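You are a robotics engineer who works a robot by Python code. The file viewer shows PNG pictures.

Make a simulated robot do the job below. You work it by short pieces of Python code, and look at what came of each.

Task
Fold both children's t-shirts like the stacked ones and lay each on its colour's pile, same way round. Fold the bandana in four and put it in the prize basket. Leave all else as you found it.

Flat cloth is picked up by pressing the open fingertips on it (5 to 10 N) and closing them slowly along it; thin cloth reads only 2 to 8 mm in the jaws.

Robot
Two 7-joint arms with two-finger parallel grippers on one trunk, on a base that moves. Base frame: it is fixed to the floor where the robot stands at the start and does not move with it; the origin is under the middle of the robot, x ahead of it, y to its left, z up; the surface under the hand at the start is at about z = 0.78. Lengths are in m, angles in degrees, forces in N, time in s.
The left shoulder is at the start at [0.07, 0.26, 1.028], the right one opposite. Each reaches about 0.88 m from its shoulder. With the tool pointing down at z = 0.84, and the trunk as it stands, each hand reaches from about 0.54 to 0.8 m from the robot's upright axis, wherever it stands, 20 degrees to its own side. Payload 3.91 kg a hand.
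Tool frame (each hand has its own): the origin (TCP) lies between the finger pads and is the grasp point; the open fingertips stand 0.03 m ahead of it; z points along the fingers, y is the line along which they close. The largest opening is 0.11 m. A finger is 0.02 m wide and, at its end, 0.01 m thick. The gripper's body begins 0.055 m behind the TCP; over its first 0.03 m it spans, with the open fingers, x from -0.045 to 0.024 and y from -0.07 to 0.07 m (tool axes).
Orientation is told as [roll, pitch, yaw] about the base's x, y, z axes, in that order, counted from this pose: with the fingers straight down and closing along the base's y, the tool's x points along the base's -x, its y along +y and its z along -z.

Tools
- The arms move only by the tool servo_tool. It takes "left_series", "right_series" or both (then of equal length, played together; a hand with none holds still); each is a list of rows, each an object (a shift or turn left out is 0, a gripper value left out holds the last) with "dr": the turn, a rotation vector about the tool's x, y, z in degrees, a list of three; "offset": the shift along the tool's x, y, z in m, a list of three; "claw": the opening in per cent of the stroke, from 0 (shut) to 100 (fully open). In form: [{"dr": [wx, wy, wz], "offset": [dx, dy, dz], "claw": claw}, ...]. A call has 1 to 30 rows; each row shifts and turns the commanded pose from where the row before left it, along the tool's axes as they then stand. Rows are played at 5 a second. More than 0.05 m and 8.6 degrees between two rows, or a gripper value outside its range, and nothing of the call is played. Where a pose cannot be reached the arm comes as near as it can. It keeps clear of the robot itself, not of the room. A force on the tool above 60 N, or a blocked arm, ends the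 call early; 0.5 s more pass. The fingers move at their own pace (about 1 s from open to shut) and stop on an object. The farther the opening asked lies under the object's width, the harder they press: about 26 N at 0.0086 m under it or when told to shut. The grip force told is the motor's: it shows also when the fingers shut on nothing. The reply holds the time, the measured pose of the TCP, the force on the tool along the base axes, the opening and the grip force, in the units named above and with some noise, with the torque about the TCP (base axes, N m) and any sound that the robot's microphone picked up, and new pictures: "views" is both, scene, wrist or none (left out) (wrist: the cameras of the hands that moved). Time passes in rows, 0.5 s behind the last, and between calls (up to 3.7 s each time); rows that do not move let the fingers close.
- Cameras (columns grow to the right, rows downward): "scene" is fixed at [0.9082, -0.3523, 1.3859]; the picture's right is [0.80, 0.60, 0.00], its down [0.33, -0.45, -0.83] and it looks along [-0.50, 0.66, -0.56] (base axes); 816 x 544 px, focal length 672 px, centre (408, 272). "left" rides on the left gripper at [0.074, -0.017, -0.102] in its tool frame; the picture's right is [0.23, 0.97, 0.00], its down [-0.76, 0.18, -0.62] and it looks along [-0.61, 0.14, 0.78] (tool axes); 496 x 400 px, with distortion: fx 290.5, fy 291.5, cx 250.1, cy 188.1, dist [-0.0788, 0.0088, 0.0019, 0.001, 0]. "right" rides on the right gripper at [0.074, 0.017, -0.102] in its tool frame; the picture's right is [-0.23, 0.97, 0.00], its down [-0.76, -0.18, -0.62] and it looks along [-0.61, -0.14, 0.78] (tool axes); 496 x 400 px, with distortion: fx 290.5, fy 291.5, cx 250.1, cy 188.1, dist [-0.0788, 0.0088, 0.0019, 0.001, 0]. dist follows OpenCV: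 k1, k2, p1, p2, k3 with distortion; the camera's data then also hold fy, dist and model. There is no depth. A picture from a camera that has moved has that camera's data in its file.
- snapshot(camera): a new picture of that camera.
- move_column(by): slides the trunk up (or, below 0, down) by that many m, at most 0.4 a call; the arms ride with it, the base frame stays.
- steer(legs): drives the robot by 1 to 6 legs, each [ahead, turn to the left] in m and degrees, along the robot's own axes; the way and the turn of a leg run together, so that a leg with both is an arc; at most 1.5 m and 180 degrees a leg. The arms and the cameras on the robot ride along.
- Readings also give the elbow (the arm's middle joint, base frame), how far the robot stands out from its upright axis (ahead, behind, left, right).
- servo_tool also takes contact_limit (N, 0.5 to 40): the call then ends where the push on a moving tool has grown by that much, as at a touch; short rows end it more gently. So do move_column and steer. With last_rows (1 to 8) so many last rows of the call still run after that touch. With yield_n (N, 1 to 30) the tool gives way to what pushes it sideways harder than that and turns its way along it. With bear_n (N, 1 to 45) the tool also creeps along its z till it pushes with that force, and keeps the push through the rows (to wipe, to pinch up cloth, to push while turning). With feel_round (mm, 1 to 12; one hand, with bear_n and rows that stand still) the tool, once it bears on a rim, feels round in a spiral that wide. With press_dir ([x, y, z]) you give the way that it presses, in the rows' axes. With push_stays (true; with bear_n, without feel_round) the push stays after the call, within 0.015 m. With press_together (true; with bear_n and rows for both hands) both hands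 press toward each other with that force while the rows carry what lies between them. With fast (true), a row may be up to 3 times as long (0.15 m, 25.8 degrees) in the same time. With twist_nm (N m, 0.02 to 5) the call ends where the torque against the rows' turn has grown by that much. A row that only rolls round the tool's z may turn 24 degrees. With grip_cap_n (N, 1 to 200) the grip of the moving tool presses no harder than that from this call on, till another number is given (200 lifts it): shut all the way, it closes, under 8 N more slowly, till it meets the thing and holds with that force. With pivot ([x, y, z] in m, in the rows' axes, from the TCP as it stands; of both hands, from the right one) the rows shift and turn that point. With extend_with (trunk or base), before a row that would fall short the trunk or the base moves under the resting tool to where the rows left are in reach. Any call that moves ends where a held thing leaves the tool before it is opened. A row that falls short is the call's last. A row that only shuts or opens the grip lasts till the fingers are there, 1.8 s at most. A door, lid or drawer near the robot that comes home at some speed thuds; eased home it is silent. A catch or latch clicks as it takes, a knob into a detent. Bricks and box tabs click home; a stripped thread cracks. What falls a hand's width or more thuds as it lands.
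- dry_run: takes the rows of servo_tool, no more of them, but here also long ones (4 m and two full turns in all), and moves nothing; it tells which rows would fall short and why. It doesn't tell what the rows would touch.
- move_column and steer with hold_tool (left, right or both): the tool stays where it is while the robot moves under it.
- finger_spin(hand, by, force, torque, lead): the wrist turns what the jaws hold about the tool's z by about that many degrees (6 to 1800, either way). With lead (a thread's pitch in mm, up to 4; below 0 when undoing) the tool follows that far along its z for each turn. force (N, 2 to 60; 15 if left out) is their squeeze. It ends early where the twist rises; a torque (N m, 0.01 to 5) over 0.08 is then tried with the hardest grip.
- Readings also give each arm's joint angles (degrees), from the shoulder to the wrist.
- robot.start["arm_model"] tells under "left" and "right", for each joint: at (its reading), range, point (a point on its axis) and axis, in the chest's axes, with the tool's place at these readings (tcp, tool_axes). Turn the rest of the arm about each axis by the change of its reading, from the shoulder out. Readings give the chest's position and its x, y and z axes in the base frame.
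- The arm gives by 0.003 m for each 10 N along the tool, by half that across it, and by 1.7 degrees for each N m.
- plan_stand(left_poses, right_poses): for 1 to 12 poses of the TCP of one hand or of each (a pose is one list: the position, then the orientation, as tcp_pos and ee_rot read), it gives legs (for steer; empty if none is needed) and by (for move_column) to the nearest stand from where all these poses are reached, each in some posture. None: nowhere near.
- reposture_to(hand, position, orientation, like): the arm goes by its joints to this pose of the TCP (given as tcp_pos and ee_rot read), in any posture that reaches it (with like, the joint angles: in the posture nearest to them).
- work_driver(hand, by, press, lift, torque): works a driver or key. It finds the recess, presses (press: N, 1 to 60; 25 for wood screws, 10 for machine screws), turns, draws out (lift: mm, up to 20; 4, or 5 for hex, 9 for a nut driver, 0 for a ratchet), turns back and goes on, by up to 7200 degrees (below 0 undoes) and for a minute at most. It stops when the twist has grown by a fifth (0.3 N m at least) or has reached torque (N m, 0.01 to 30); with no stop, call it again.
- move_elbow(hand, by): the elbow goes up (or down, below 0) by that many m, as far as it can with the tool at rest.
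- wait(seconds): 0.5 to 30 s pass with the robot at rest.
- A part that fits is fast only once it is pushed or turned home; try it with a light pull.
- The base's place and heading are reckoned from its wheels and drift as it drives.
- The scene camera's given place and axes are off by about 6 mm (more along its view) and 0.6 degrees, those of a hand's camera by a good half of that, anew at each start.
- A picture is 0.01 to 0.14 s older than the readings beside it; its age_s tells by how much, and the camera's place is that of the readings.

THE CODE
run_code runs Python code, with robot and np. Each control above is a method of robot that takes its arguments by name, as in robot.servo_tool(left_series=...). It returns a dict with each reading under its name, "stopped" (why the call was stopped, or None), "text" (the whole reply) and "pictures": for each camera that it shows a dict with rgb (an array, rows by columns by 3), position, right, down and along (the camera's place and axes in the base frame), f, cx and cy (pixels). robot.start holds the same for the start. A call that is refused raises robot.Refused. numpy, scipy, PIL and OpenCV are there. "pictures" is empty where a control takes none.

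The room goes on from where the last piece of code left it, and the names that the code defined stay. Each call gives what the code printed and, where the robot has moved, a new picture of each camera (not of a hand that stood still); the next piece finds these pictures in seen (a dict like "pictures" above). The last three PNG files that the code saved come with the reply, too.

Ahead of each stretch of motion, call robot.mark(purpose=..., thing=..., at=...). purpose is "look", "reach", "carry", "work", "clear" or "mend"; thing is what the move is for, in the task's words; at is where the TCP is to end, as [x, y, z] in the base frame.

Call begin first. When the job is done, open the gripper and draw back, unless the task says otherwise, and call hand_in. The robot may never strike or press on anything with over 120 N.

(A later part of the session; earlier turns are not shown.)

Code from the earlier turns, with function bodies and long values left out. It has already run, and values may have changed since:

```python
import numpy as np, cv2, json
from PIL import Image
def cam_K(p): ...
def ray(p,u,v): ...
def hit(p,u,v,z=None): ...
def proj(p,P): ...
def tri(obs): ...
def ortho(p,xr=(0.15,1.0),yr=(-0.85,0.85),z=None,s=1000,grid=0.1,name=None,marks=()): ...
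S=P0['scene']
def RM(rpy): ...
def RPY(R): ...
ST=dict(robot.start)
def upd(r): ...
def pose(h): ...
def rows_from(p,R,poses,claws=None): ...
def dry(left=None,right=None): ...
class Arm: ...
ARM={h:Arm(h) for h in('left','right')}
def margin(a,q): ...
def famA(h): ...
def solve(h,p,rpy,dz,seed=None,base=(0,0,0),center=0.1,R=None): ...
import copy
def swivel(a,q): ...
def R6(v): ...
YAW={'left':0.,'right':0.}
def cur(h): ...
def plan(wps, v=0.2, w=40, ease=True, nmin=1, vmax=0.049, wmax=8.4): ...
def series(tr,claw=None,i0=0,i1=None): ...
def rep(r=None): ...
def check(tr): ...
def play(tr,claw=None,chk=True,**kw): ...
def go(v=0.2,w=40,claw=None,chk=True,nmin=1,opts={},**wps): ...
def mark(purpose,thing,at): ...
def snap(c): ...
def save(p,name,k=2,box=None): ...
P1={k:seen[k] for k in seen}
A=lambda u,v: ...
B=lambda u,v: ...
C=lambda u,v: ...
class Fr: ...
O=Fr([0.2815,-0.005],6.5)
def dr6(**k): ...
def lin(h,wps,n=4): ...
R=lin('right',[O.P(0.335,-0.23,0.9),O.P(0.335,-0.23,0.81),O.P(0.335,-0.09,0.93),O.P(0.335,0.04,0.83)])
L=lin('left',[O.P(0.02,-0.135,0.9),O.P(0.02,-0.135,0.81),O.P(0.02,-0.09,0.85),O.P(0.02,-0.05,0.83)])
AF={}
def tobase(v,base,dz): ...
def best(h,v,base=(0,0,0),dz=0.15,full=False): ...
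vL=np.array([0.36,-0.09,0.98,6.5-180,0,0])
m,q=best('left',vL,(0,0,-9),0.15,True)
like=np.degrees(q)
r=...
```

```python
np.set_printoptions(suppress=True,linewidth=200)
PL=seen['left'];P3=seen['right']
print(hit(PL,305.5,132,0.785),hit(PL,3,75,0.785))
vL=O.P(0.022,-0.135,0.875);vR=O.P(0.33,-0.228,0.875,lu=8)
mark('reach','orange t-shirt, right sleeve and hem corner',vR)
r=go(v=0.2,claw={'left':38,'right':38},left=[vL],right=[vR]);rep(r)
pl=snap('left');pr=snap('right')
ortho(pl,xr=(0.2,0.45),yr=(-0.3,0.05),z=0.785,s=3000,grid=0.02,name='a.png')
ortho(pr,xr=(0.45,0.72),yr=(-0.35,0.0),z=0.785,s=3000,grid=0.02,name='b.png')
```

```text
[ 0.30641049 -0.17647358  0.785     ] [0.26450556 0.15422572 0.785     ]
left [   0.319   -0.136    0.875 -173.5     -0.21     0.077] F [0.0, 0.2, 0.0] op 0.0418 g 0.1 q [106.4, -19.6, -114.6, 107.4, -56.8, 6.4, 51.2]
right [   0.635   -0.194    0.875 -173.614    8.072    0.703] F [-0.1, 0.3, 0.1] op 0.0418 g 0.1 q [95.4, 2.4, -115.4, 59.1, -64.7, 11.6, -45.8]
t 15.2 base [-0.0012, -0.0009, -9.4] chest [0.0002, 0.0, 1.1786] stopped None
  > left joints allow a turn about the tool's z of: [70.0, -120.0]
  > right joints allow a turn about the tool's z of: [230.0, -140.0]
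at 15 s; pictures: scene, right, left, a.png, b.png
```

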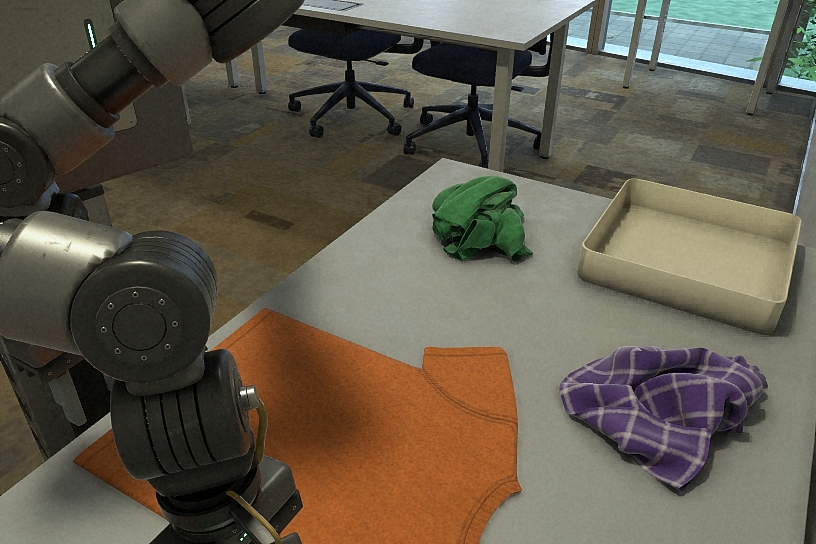

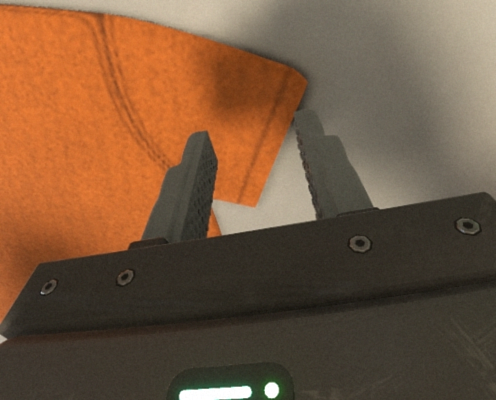

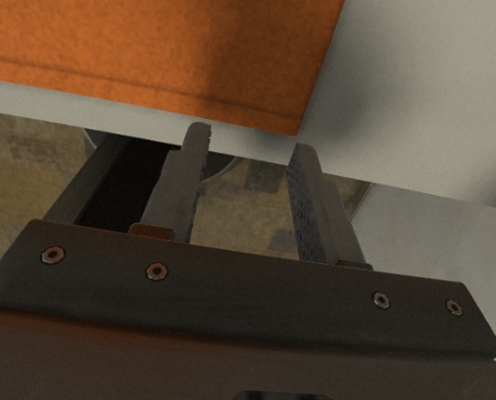

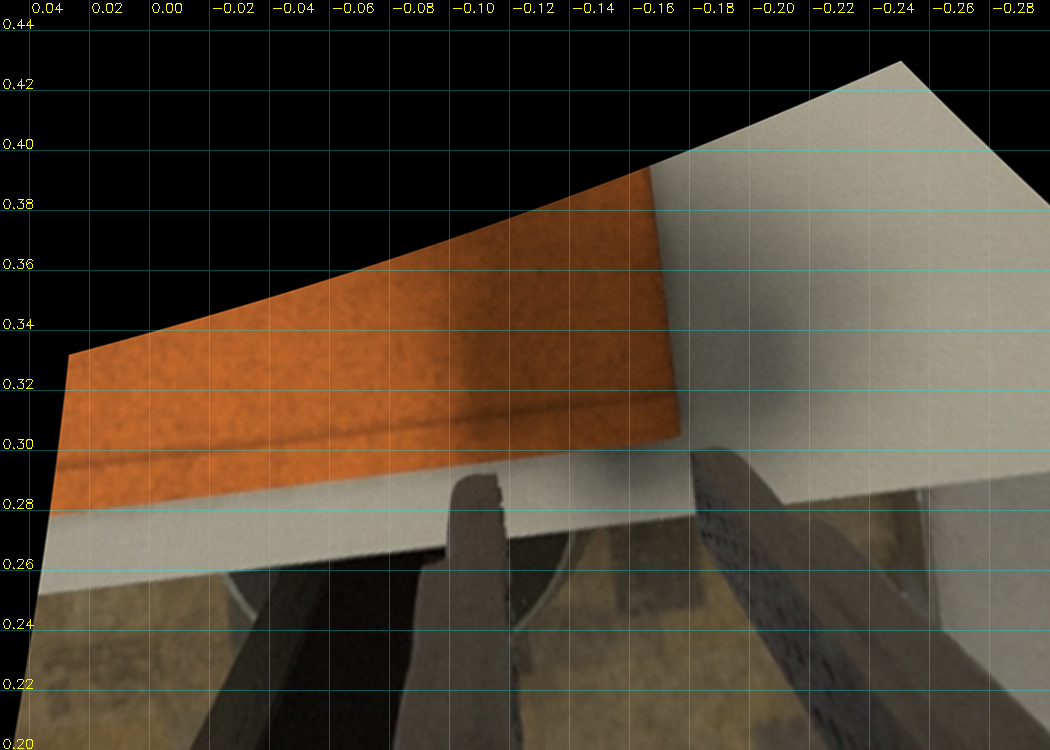

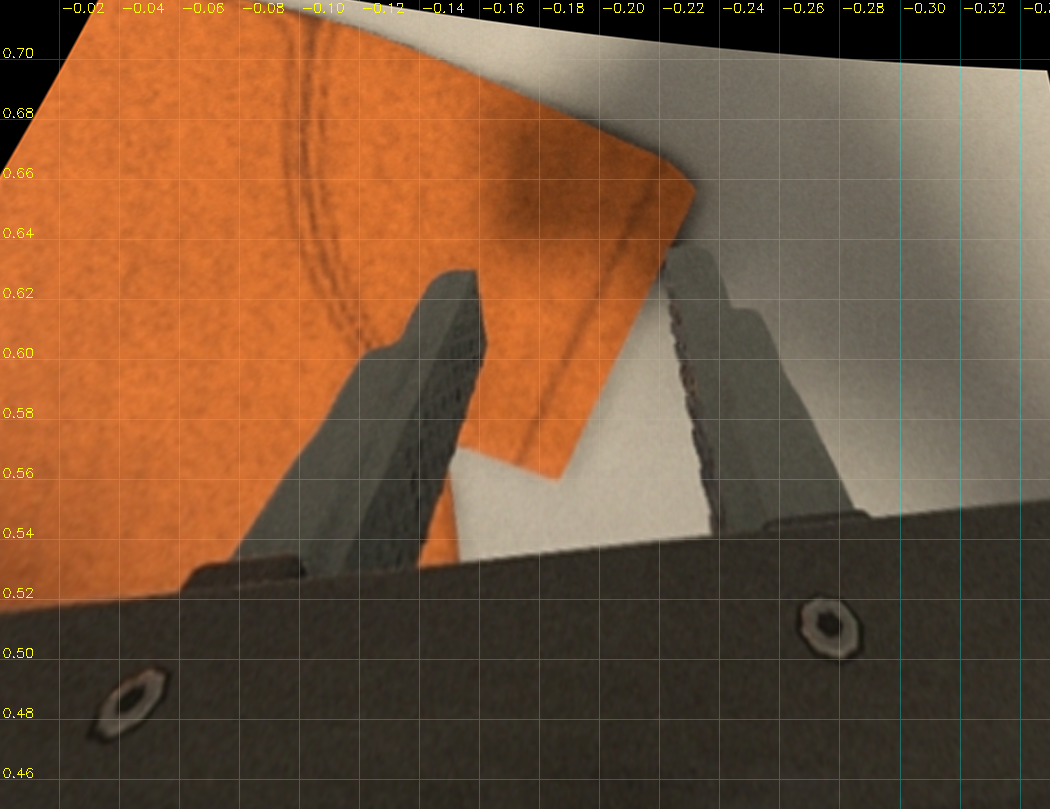

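```python
def tipview(h,p,op,name):
    t,R=pose(h);im=cv2.resize(p['rgb'],None,fx=4,fy=4,interpolation=cv2.INTER_CUBIC)
    for sy in(-1,1):
        for sx in(-1,1):
            for dy in (0,0.01):
                uv=proj(p,t+R@np.array([0.01*sx,sy*(op/2+dy),0.03]));cv2.circle(im,tuple(((uv+.5)*4).astype(int)),3,(0,255,0) if dy==0 else (255,0,255),-1)
    return im[300:1000,500:1600]
Image.fromarray(np.vstack([tipview('left',pl,0.0418,''),tipview('right',pr,0.0418,'')])).save('a.png')
print(tri([(PL,305.5,132),(pl,297,135.5)]), tri([(P1['right'],181,207.5),(pr,308,82)]))
```

```text
(array([ 0.30347335, -0.17911704,  0.77978525]), [0.0008664197148447457, 0.000866419714844697]) (array([ 0.6562418 , -0.23124227,  0.78275485]), [0.0016603309609457702, 0.0016603309609458552])
at 15 s; pictures: a.png
```

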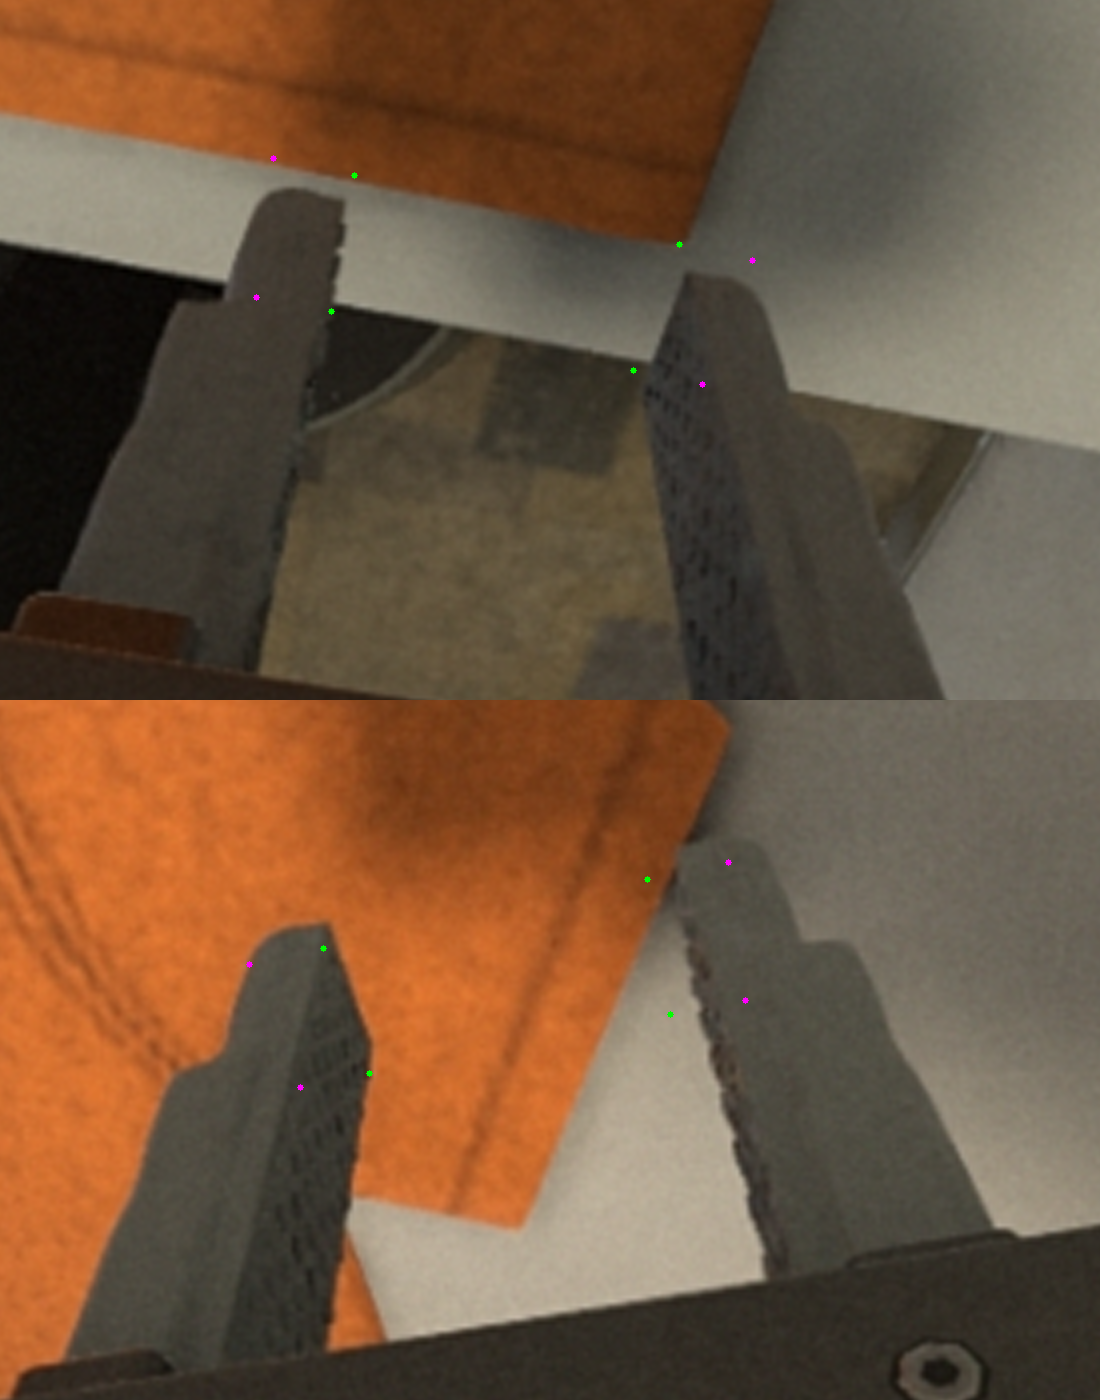

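```python
def fix(p,h):
    p=dict(p)
    if h=='left': p['position']=p['position']-0.0034*p['down']
    elif h=='right': p['position']=p['position']+0.0039*p['down']-0.0023*p['right']
    return p
def snap(c): return fix(robot.snapshot(camera=c)['pictures'][c],c)
def tip(v):  # pose given by the fingertips' middle -> TCP pose
    v=np.array(v,float);v[:3]-=0.03*R6(v)[:,2];return v
def tips(h): t,R=pose(h);return t+0.03*R[:,2]
O=Fr([0.288,-0.0115],7.0)
vL=tip(O.P(0.017,-0.138,0.789));vR=tip(O.P(0.331,-0.2245,0.789,lu=4))
mark('reach','orange t-shirt, right sleeve and hem corner',vR)
r=go(v=0.08,claw={'left':31,'right':38},left=[vL],right=[vR]);rep(r)
r=upd(robot.servo_tool(left_series=[{}]*4,right_series=[{}]*4,bear_n=7));rep(r)
print(tips('left'),tips('right'))
```

```text
left [   0.322   -0.146    0.819 -173.001    0.322   -0.162] F [-0.3, 0.3, -0.1] op 0.0338 g 0.0 q [92.7, -19.5, -113.5, 99.7, -65.7, -1.9, 44.7]
right [   0.642   -0.194    0.819 -172.7      3.968    0.508] F [0.4, -0.1, -0.4] op 0.0418 g 0.0 q [88.8, -4.5, -122.2, 42.3, -62.8, 20.0, -53.5]
t 16.7 base [-0.0011, -0.0009, -9.4] chest [0.0002, -0.0, 1.1791] stopped None
  > left joints allow a turn about the tool's z of: [220.0, -130.0]
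  > right joints allow a turn about the tool's z of: [260.0, -140.0]
left [   0.321   -0.146    0.812 -173.001    0.521   -0.138] F [0.7, -0.1, 4.2] op 0.0338 g 0.1 q [91.9, -19.8, -114.2, 99.1, -65.3, -2.5, 44.4]
right [   0.642   -0.195    0.813 -172.804    4.08     0.415] F [-0.6, 0.1, 8.3] op 0.0418 g 0.1 q [88.0, -5.1, -123.0, 40.7, -62.2, 20.4, -53.9]
t 17.8 base [-0.0012, -0.0009, -9.4] chest [-0.0011, 0.0002, 1.1792] stopped None
  > left joints allow a turn about the tool's z of: [220.0, -130.0]
  > right joints allow a turn about the tool's z of: [270.0, -140.0]
[ 0.32117261 -0.14617203  0.78220133] [ 0.64463457 -0.19468312  0.78297682]
at 18 s; pictures: scene, right, left
```

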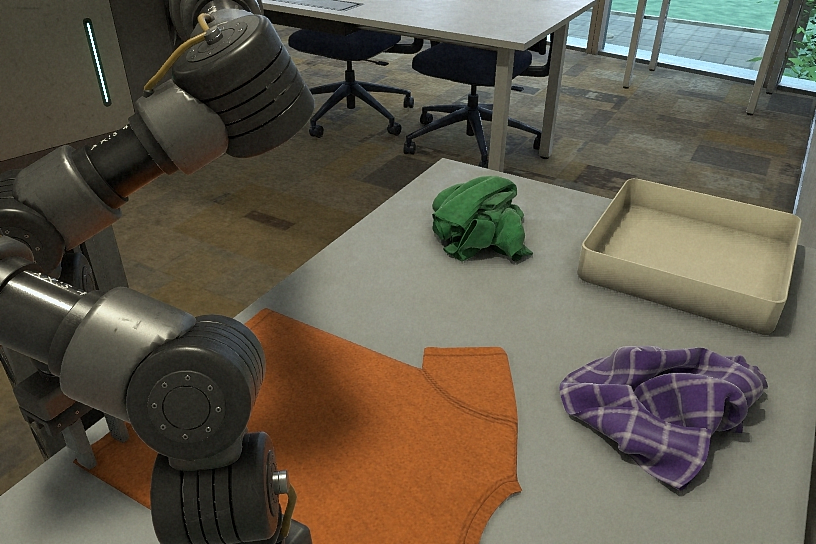

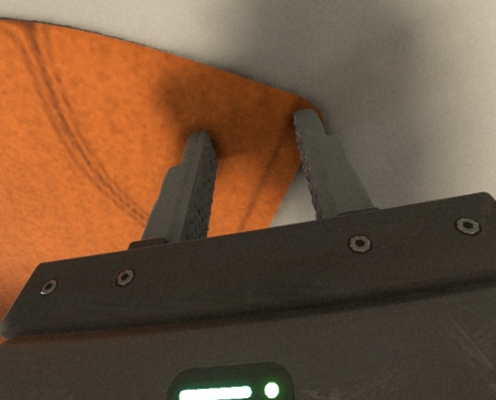

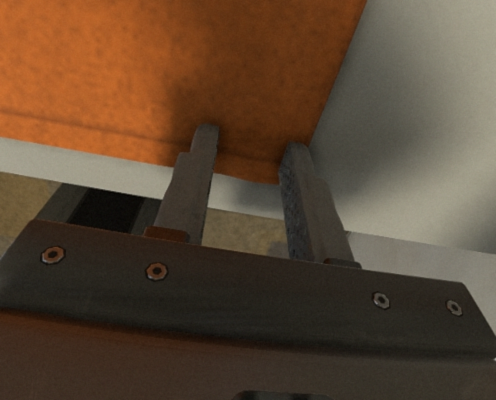

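```python
def pinch(dirs,force=7,n=5,pre=1,extra={}):
    # dirs: {hand: world xy direction the TCP drifts in (toward the finger that stays), or None}
    kw={}
    for h,d in dirs.items():
        t,R=pose(h);op=ST[h+'_opening'];c0=op/0.0011
        sh=np.zeros(3)
        if d is not None:
            d3=np.r_[d,0];y=R[:,1].copy();y[2]=0;y/=np.linalg.norm(y);sh=R.T@(y*np.sign(y@d3))*(op-0.006)/2*np.linalg.norm(d)
        cs=list(np.linspace(c0,12,n)[1:])+[0];prev=c0;rows=[{}]*pre
        for c in cs:
            ce=max(c,5.5);f=(prev-ce)/(c0-5.5);prev=ce
            rows=rows+[{'offset':[float(x) for x in sh*f],'claw':float(c)}]
        kw[h+'_series']=rows+[{}]*2
    return upd(robot.servo_tool(bear_n=force,**kw,**extra))
mark('reach','orange t-shirt, right sleeve and hem corner',cur('right'))
r=pinch({'left':O.v,'right':O.v});rep(r)
def both(name='a.png',box=(120,40,400,260),k=3):
    ims=[np.array(Image.fromarray(snap(h)['rgb']).crop(box).resize(((box[2]-box[0])*k,(box[3]-box[1])*k),Image.LANCZOS)) for h in('left','right')]
    Image.fromarray(np.hstack(ims)).save(name)
both()
```

```text
left [   0.319   -0.133    0.812 -173.       0.409   -0.051] F [0.8, -0.4, 8.3] op 0.0043 g 26.0 q [91.9, -18.2, -114.2, 102.2, -65.5, -3.7, 45.7]
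right [   0.64    -0.178    0.813 -172.9      3.771    0.47 ] F [0.2, -1.6, 6.6] op 0.0049 g 4.0 q [87.8, -7.1, -122.9, 39.6, -62.9, 20.8, -53.0]
t 20.6 base [-0.0011, -0.0009, -9.4] chest [-0.0009, 0.0002, 1.179] stopped None
  > left joints allow a turn about the tool's z of: [220.0, -130.0]
  > right joints allow a turn about the tool's z of: [260.0, -140.0]
at 21 s; pictures: scene, right, left, a.png
```

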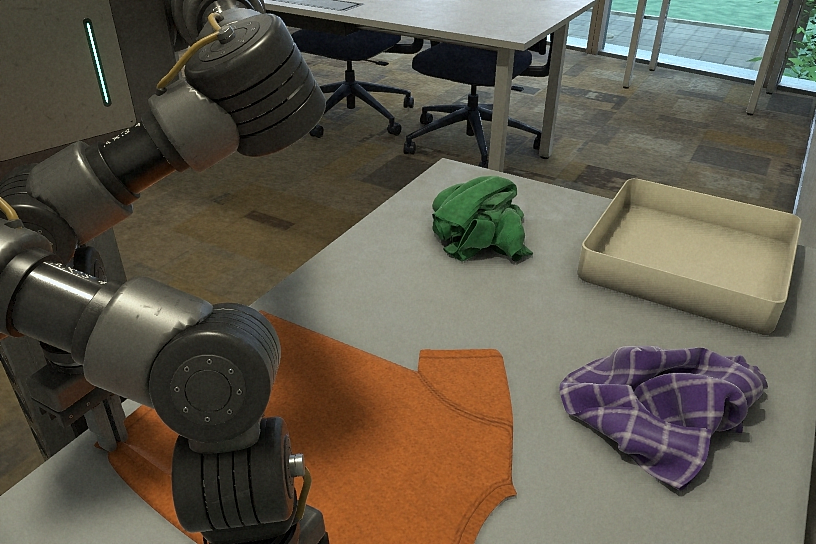

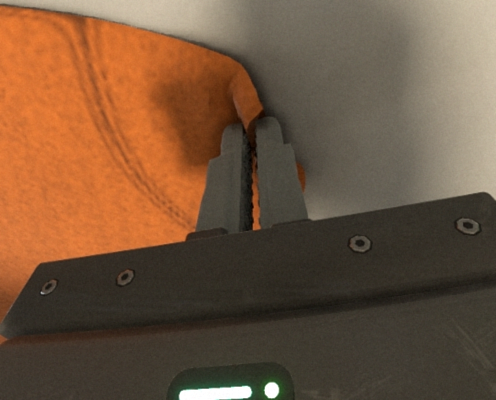

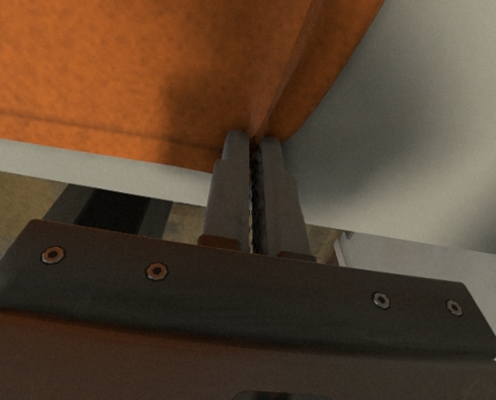

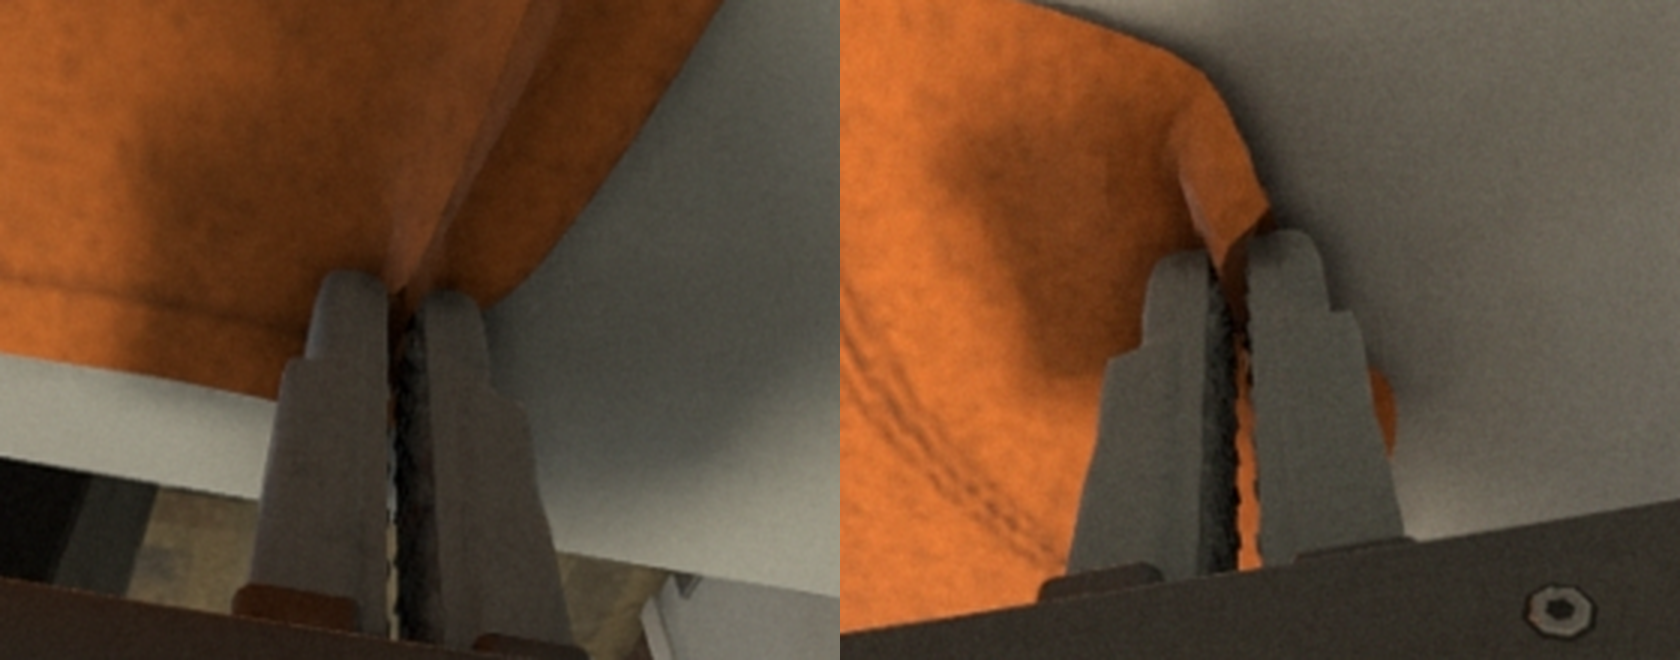

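```python
def arc(F,h,m,lean_end,n=8,zend=0.795,flat=0.85,lu_end=None,du=0,over=0):
    c=cur(h);t=tips(h);u,v=F.inv(t);rad=v-m;z0=t[2];out=[]
    l0=np.array([c[4:6]@F.u,c[4:6]@F.v]);l1=np.array([l0[0] if lu_end is None else lu_end,lean_end])
    for k in range(1,n+1):
        a=np.pi*k/n;f=k/n;l=l0+(l1-l0)*f
        out.append(tip(F.P(u+du*f,m+rad*np.cos(a)-np.sign(rad)*over*f,z0+abs(rad)*flat*np.sin(a)+(zend-z0)*min(1,2*f),yaw=c[3]-F.a,lu=l[0],lv=l[1])))
    return out
for lv,lu in((0,4),(0,15),(10,15),(15,15),(20,15),(-10,25),(0,25)):
    tr=plan({'left':arc(O,'left',-0.093,-25),'right':arc(O,'right',-0.093,lv,lu_end=lu)},v=0.12)
    print(lv,lu,len(tr['left']),check(tr))
```

```text
0 4 16 right hand would fall short: row 10, 11, 12, 13, 14, 15, 16 (row 10: joint 2 at its end (1 is at the shoulder); short by 0.006 m and 0.0 degrees; no clear posture reaches the last pose from here; it does with the tool turned by [24.0, -18.0, 1.0] degrees about the base axes; with extend_with the robot looks for a place from which the rows are in reach)
0 15 16 right hand would fall short: row 13, 15 (row 13: joint 2 at its end (1 is at the shoulder); short by 0.007 m and 0.0 degrees; no clear posture reaches the last pose from here; it does with the tool turned by [14.0, 2.0, 4.0] degrees about the base axes; with extend_with the robot looks for a place from which the rows are in reach)
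10 15 16 every row is in reach
15 15 15 every row is in reach
20 15 15 every row is in reach
-10 25 16 right hand would fall short: row 13, 14, 15 (row 13: joint 2, 5 at its end (1 is at the shoulder); short by 0.007 m and 0.0 degrees; no clear posture reaches the last pose from here; it does with the tool turned by [27.0, 4.0, 13.0] degrees about the base axes; with extend_with the robot looks for a place from which the rows are in reach)
0 25 16 every row is in reach
at 21 s; pictures: scene
```

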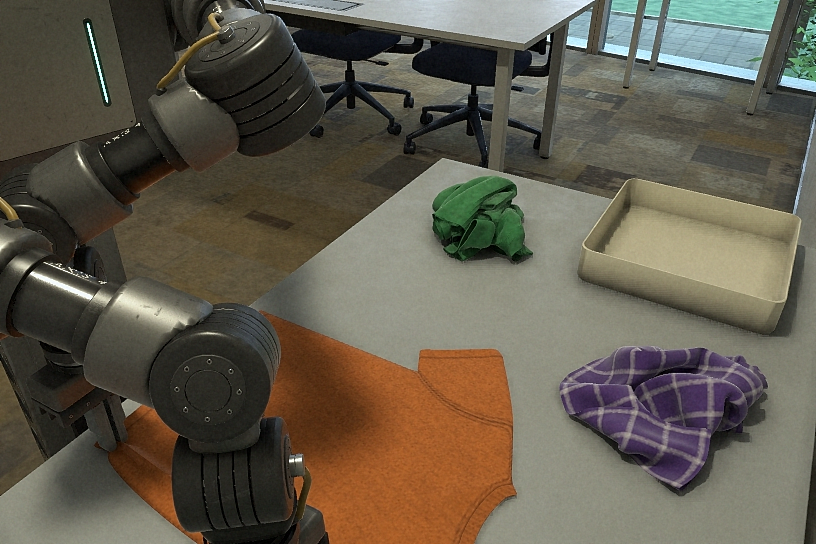

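```python
tr=plan({'left':arc(O,'left',-0.093,-25,zend=0.797),'right':arc(O,'right',-0.093,2,lu_end=25,zend=0.80)},v=0.12)
mark('work','fold the orange t-shirt, right side',tr['right'][-1])
r=play(tr);rep(r)
pl=snap('left');pr=snap('right')
ortho(pl,xr=(0.2,0.45),yr=(-0.25,0.1),z=0.79,s=3000,grid=0.02,name='a.png')
ortho(pr,xr=(0.48,0.78),yr=(-0.2,0.2),z=0.79,s=2500,grid=0.02,name='b.png')
```

```text
left [   0.311   -0.058    0.822 -172.711    3.684  -24.732] F [0.4, 1.7, 1.6] op 0.0043 g 25.4 q [84.7, 5.1, -114.1, 131.3, -55.2, -38.7, 41.6]
right [   0.601    0.049    0.824 -173.032   24.682    4.995] F [-0.1, -0.2, 0.2] op 0.0048 g 3.6 q [86.7, -20.0, -113.3, 57.7, -56.5, -12.8, -26.9]
t 24.2 base [-0.0012, -0.0009, -9.4] chest [0.0001, -0.0001, 1.179] stopped None
  > left joints allow a turn about the tool's z of: [210.0, -130.0]
  > right joints allow a turn about the tool's z of: [250.0, -150.0]
at 24 s; pictures: scene, right, left, a.png, b.png
```

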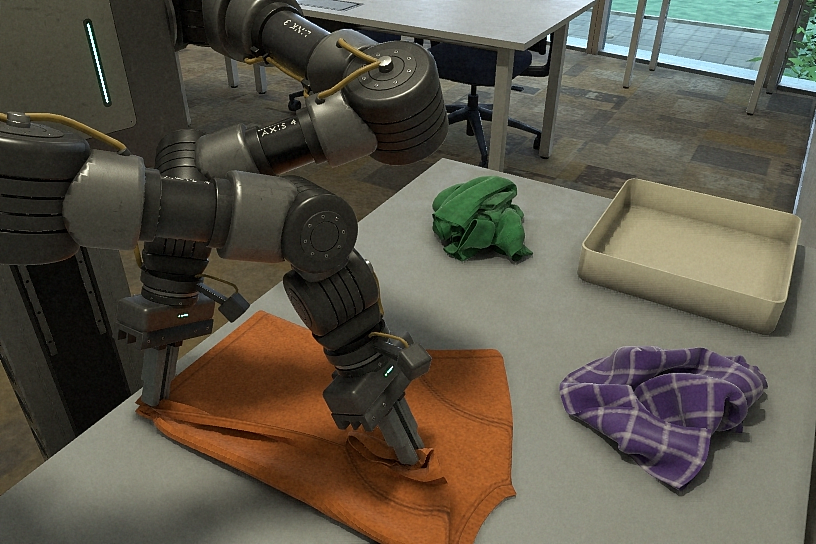

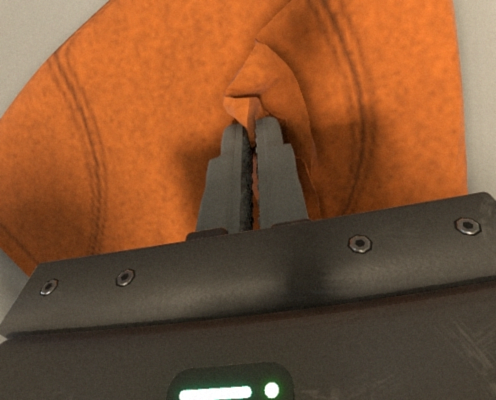

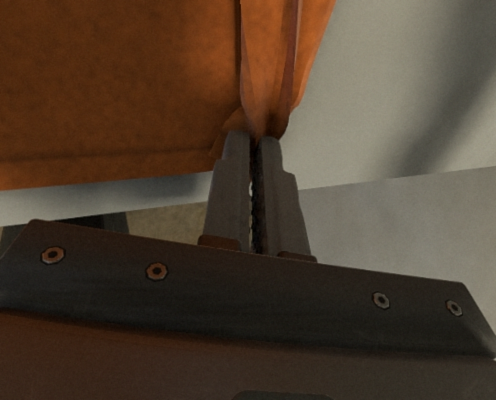

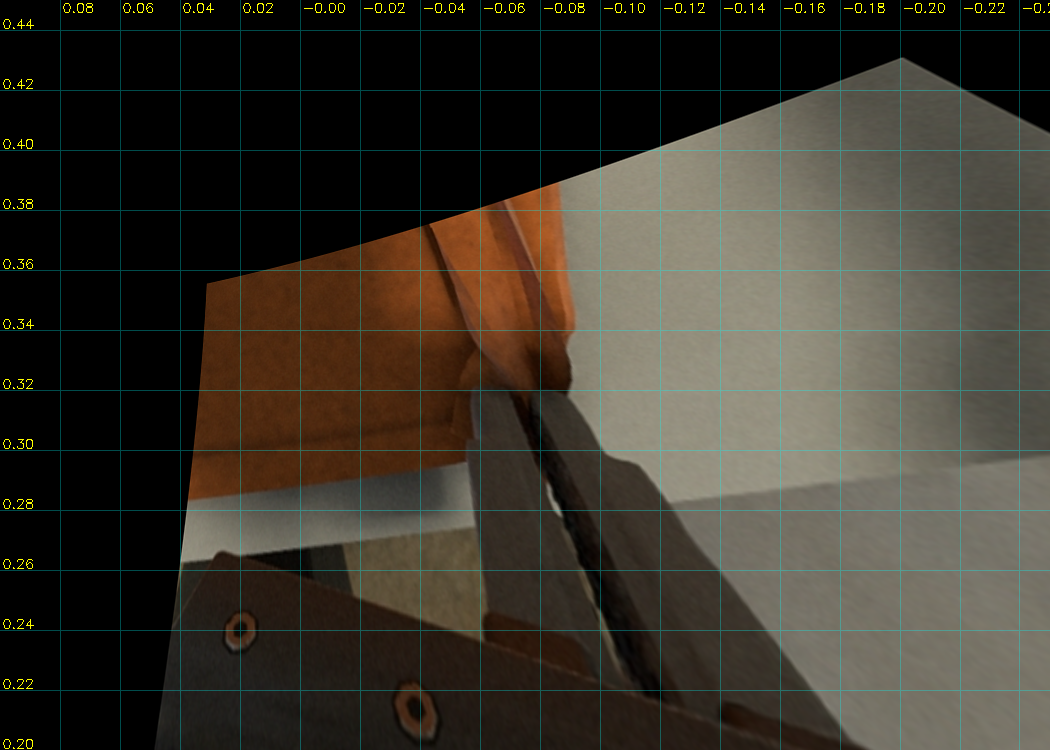

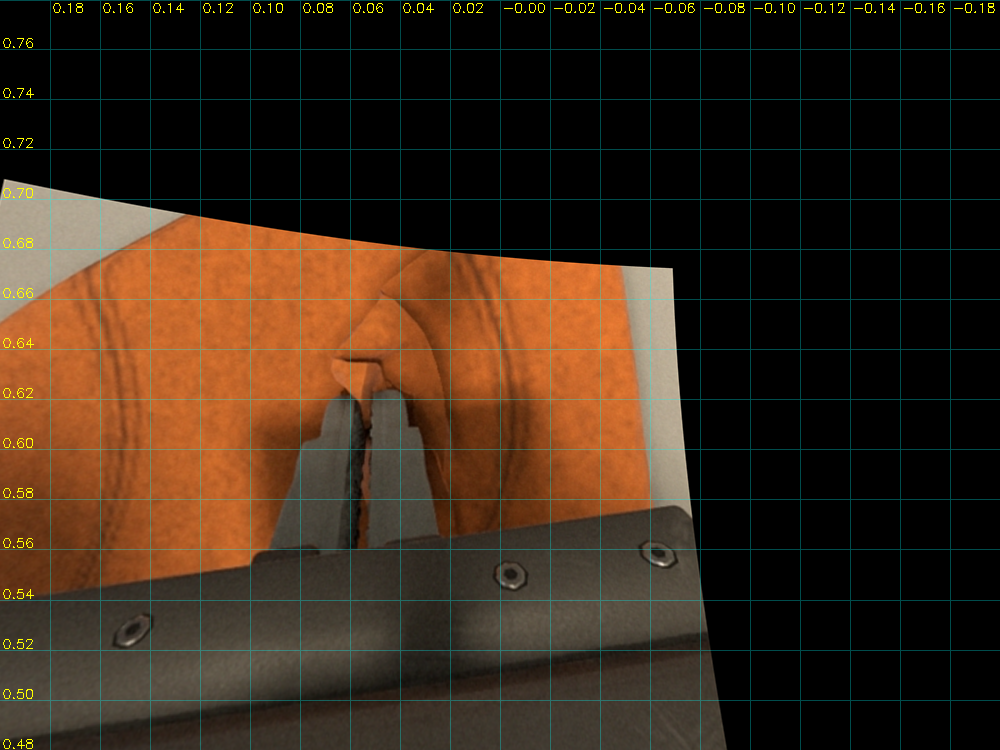

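```python
ul,vl=O.inv(tips('left'));ur,vr=O.inv(tips('right'));print(ul,vl,ur,vr,tips('left'),tips('right'))
L=[tip(O.P(ul,vl+0.008,0.793,lv=-12)),tip(O.P(ul,vl+0.03,0.7895,lv=0)),tip(O.P(ul,vl+0.062,0.7895,lv=5)),tip(O.P(ul+0.02,vl+0.085,0.86,lv=5))]
R=[tip(O.P(ur,vr+0.008,0.797,lu=22,lv=5)),tip(O.P(ur,vr+0.03,0.795,lu=18,lv=12)),tip(O.P(ur,vr+0.062,0.795,lu=18,lv=20)),tip(O.P(ur-0.02,vr+0.07,0.87,lu=18,lv=22))]
tr=plan({'left':L,'right':R},v=0.06,w=25);n=len(tr['left']);print(n,check(tr))
mark('clear','orange t-shirt, right side',tr['right'][-1])
r=play(tr,claw={'left':16,'right':16});rep(r)
```

```text
0.01712695363476421 -0.06128646182338076 0.33115141703703727 0.022744225583508065 [ 0.31246823 -0.07024239  0.7945118 ] [0.61391124 0.0514319  0.79705118]
15 every row is in reach
left [   0.323    0.014    0.89  -173.109   -0.799    4.94 ] F [0.1, -0.1, -0.5] op 0.0172 g 0.0 q [103.6, -1.4, -110.6, 132.1, -68.0, 0.8, 56.6]
right [   0.578    0.107    0.896 -173.045   15.153   24.084] F [0.5, 0.1, -0.3] op 0.0179 g 0.1 q [90.3, -14.4, -102.0, 64.6, -51.4, -1.0, -25.7]
t 27.8 base [-0.0012, -0.0009, -9.4] chest [0.0004, 0.0001, 1.1767] stopped None
  > left joints allow a turn about the tool's z of: [220.0, -110.0]
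  > right joints allow a turn about the tool's z of: [240.0, -170.0]
at 28 s; pictures: scene, right, left
```

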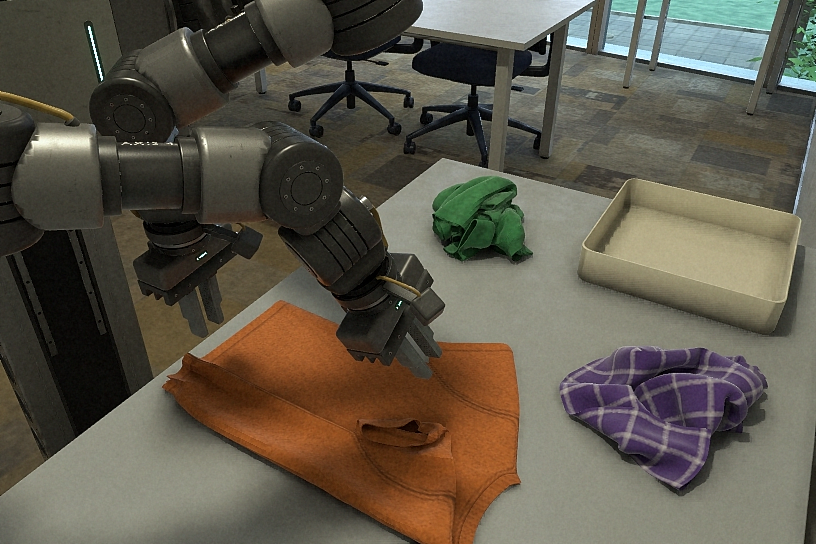

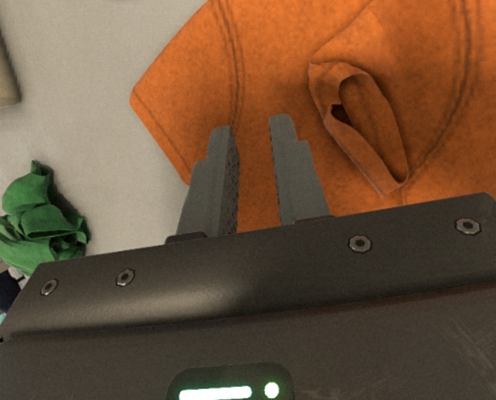

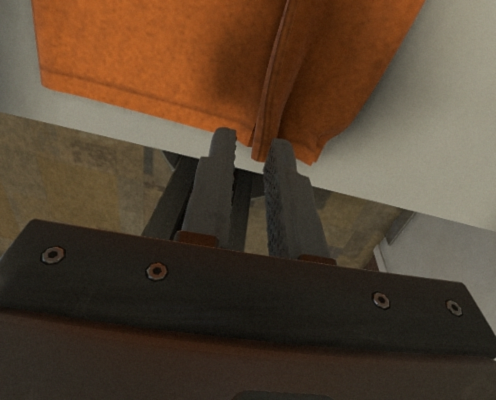

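```python
pl=snap('left');pr=snap('right');ps=snap('scene')
ortho(pl,xr=(0.2,0.45),yr=(-0.12,0.25),z=0.784,s=3000,grid=0.02,name='a.png')
ortho(ps,xr=(0.2,0.8),yr=(-0.15,0.4),z=0.787,s=1800,grid=0.05,name='b.png')
save(ps,'c.png',3.5,(140,280,540,544))
```

```text
at 28 s; pictures: a.png, b.png, c.png
```

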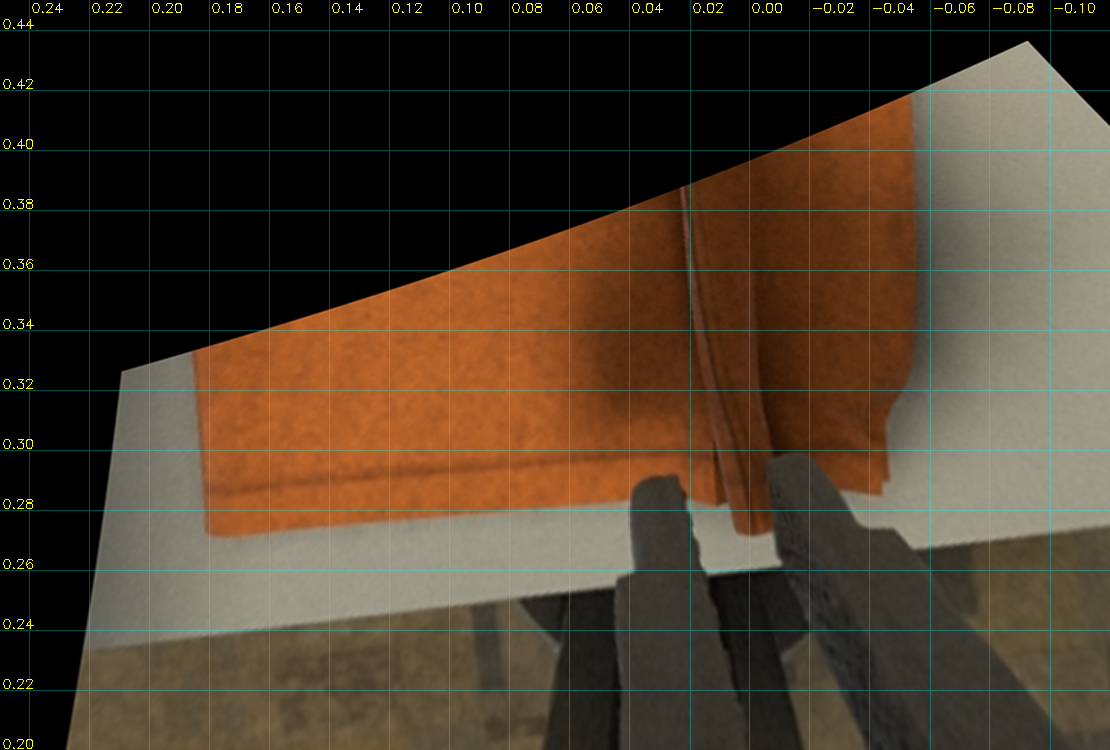

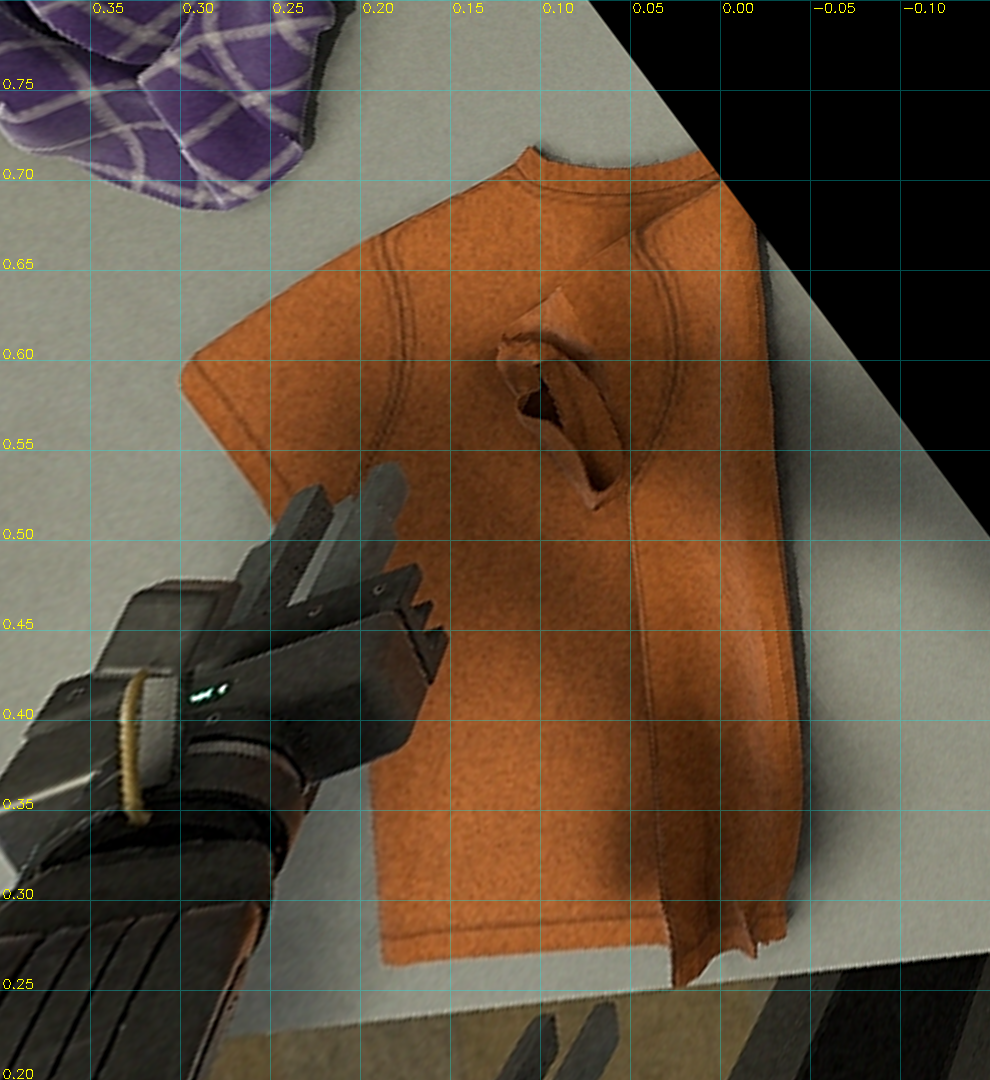

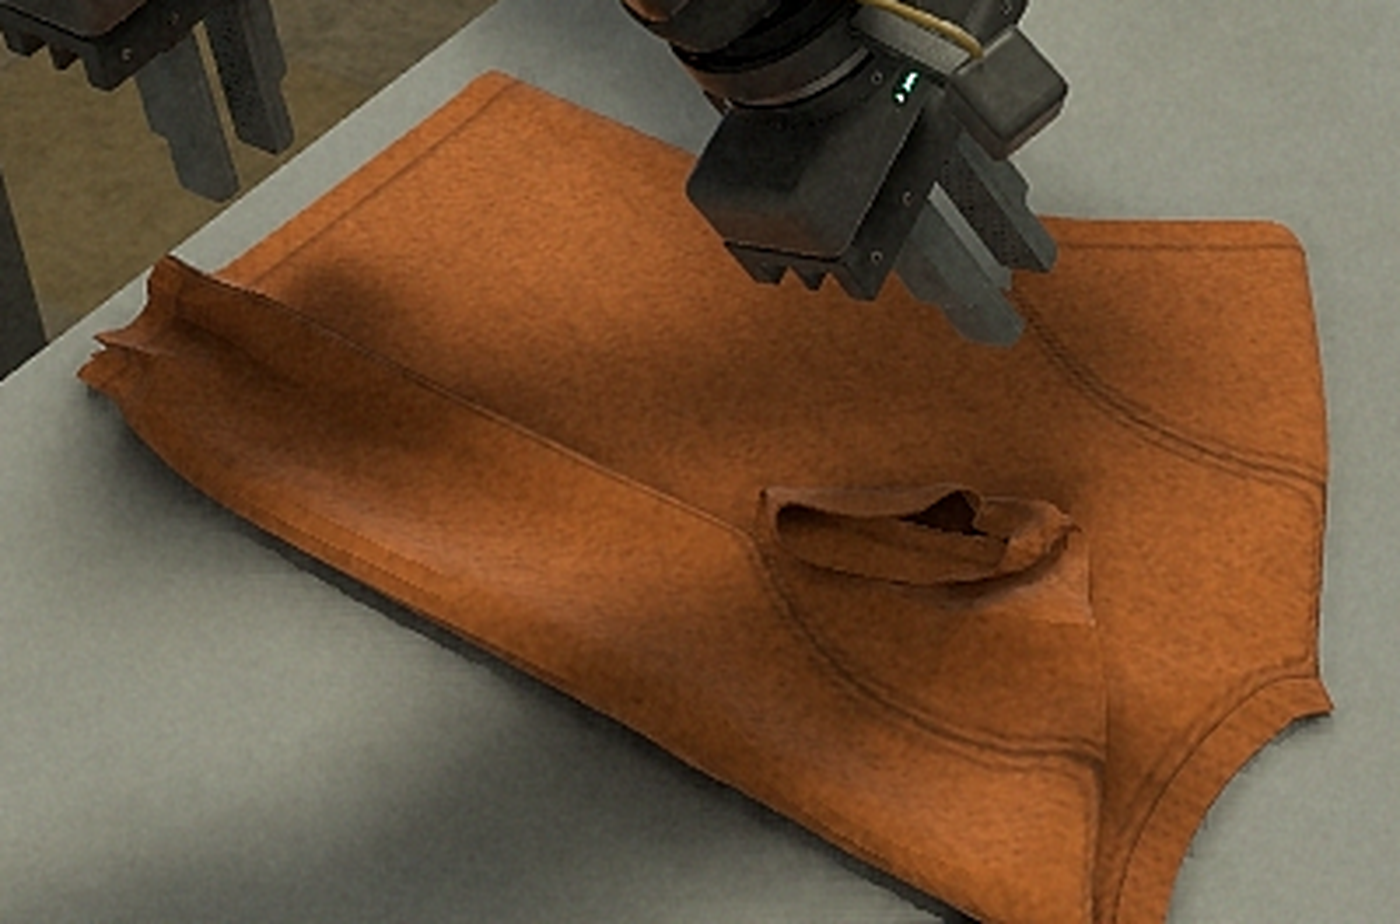

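```python
def tipcrop(p,t,R,op,k=8,r=32):
    c=proj(p,t+R@np.array([0,0,0.03]));x0,y0=int(c[0])-2*r,int(c[1])-r
    im=np.array(Image.fromarray(p['rgb']).crop((x0,y0,x0+4*r,y0+2*r)).resize((4*r*k,2*r*k),Image.BICUBIC)).astype(float)
    im=(255*(im/255)**0.6).astype(np.uint8)
    for sy in(-1,1):
        for sx in(-1,1):
            uv=proj(p,t+R@np.array([0.009*sx,sy*(op/2+0.0015),0.03]));cv2.circle(im,tuple(((uv+.5-[x0,y0])*k).astype(int)),3,(0,255,0),-1)
    return im
s0=robot.start
ims=[tipcrop(S,np.array(s0[h+'_tcp_pos']),RM(s0[h+'_ee_rot']),0.11,k=6) for h in('left','right')]+[tipcrop(ps,*pose(h),ST[h+'_opening'],k=6) for h in('left','right')]
Image.fromarray(np.vstack([np.hstack(ims[:2]),np.hstack(ims[2:])])).save('a.png')
save(pr,'b.png',5,(270,20,470,220))
```

```text
at 28 s; pictures: a.png, b.png
```

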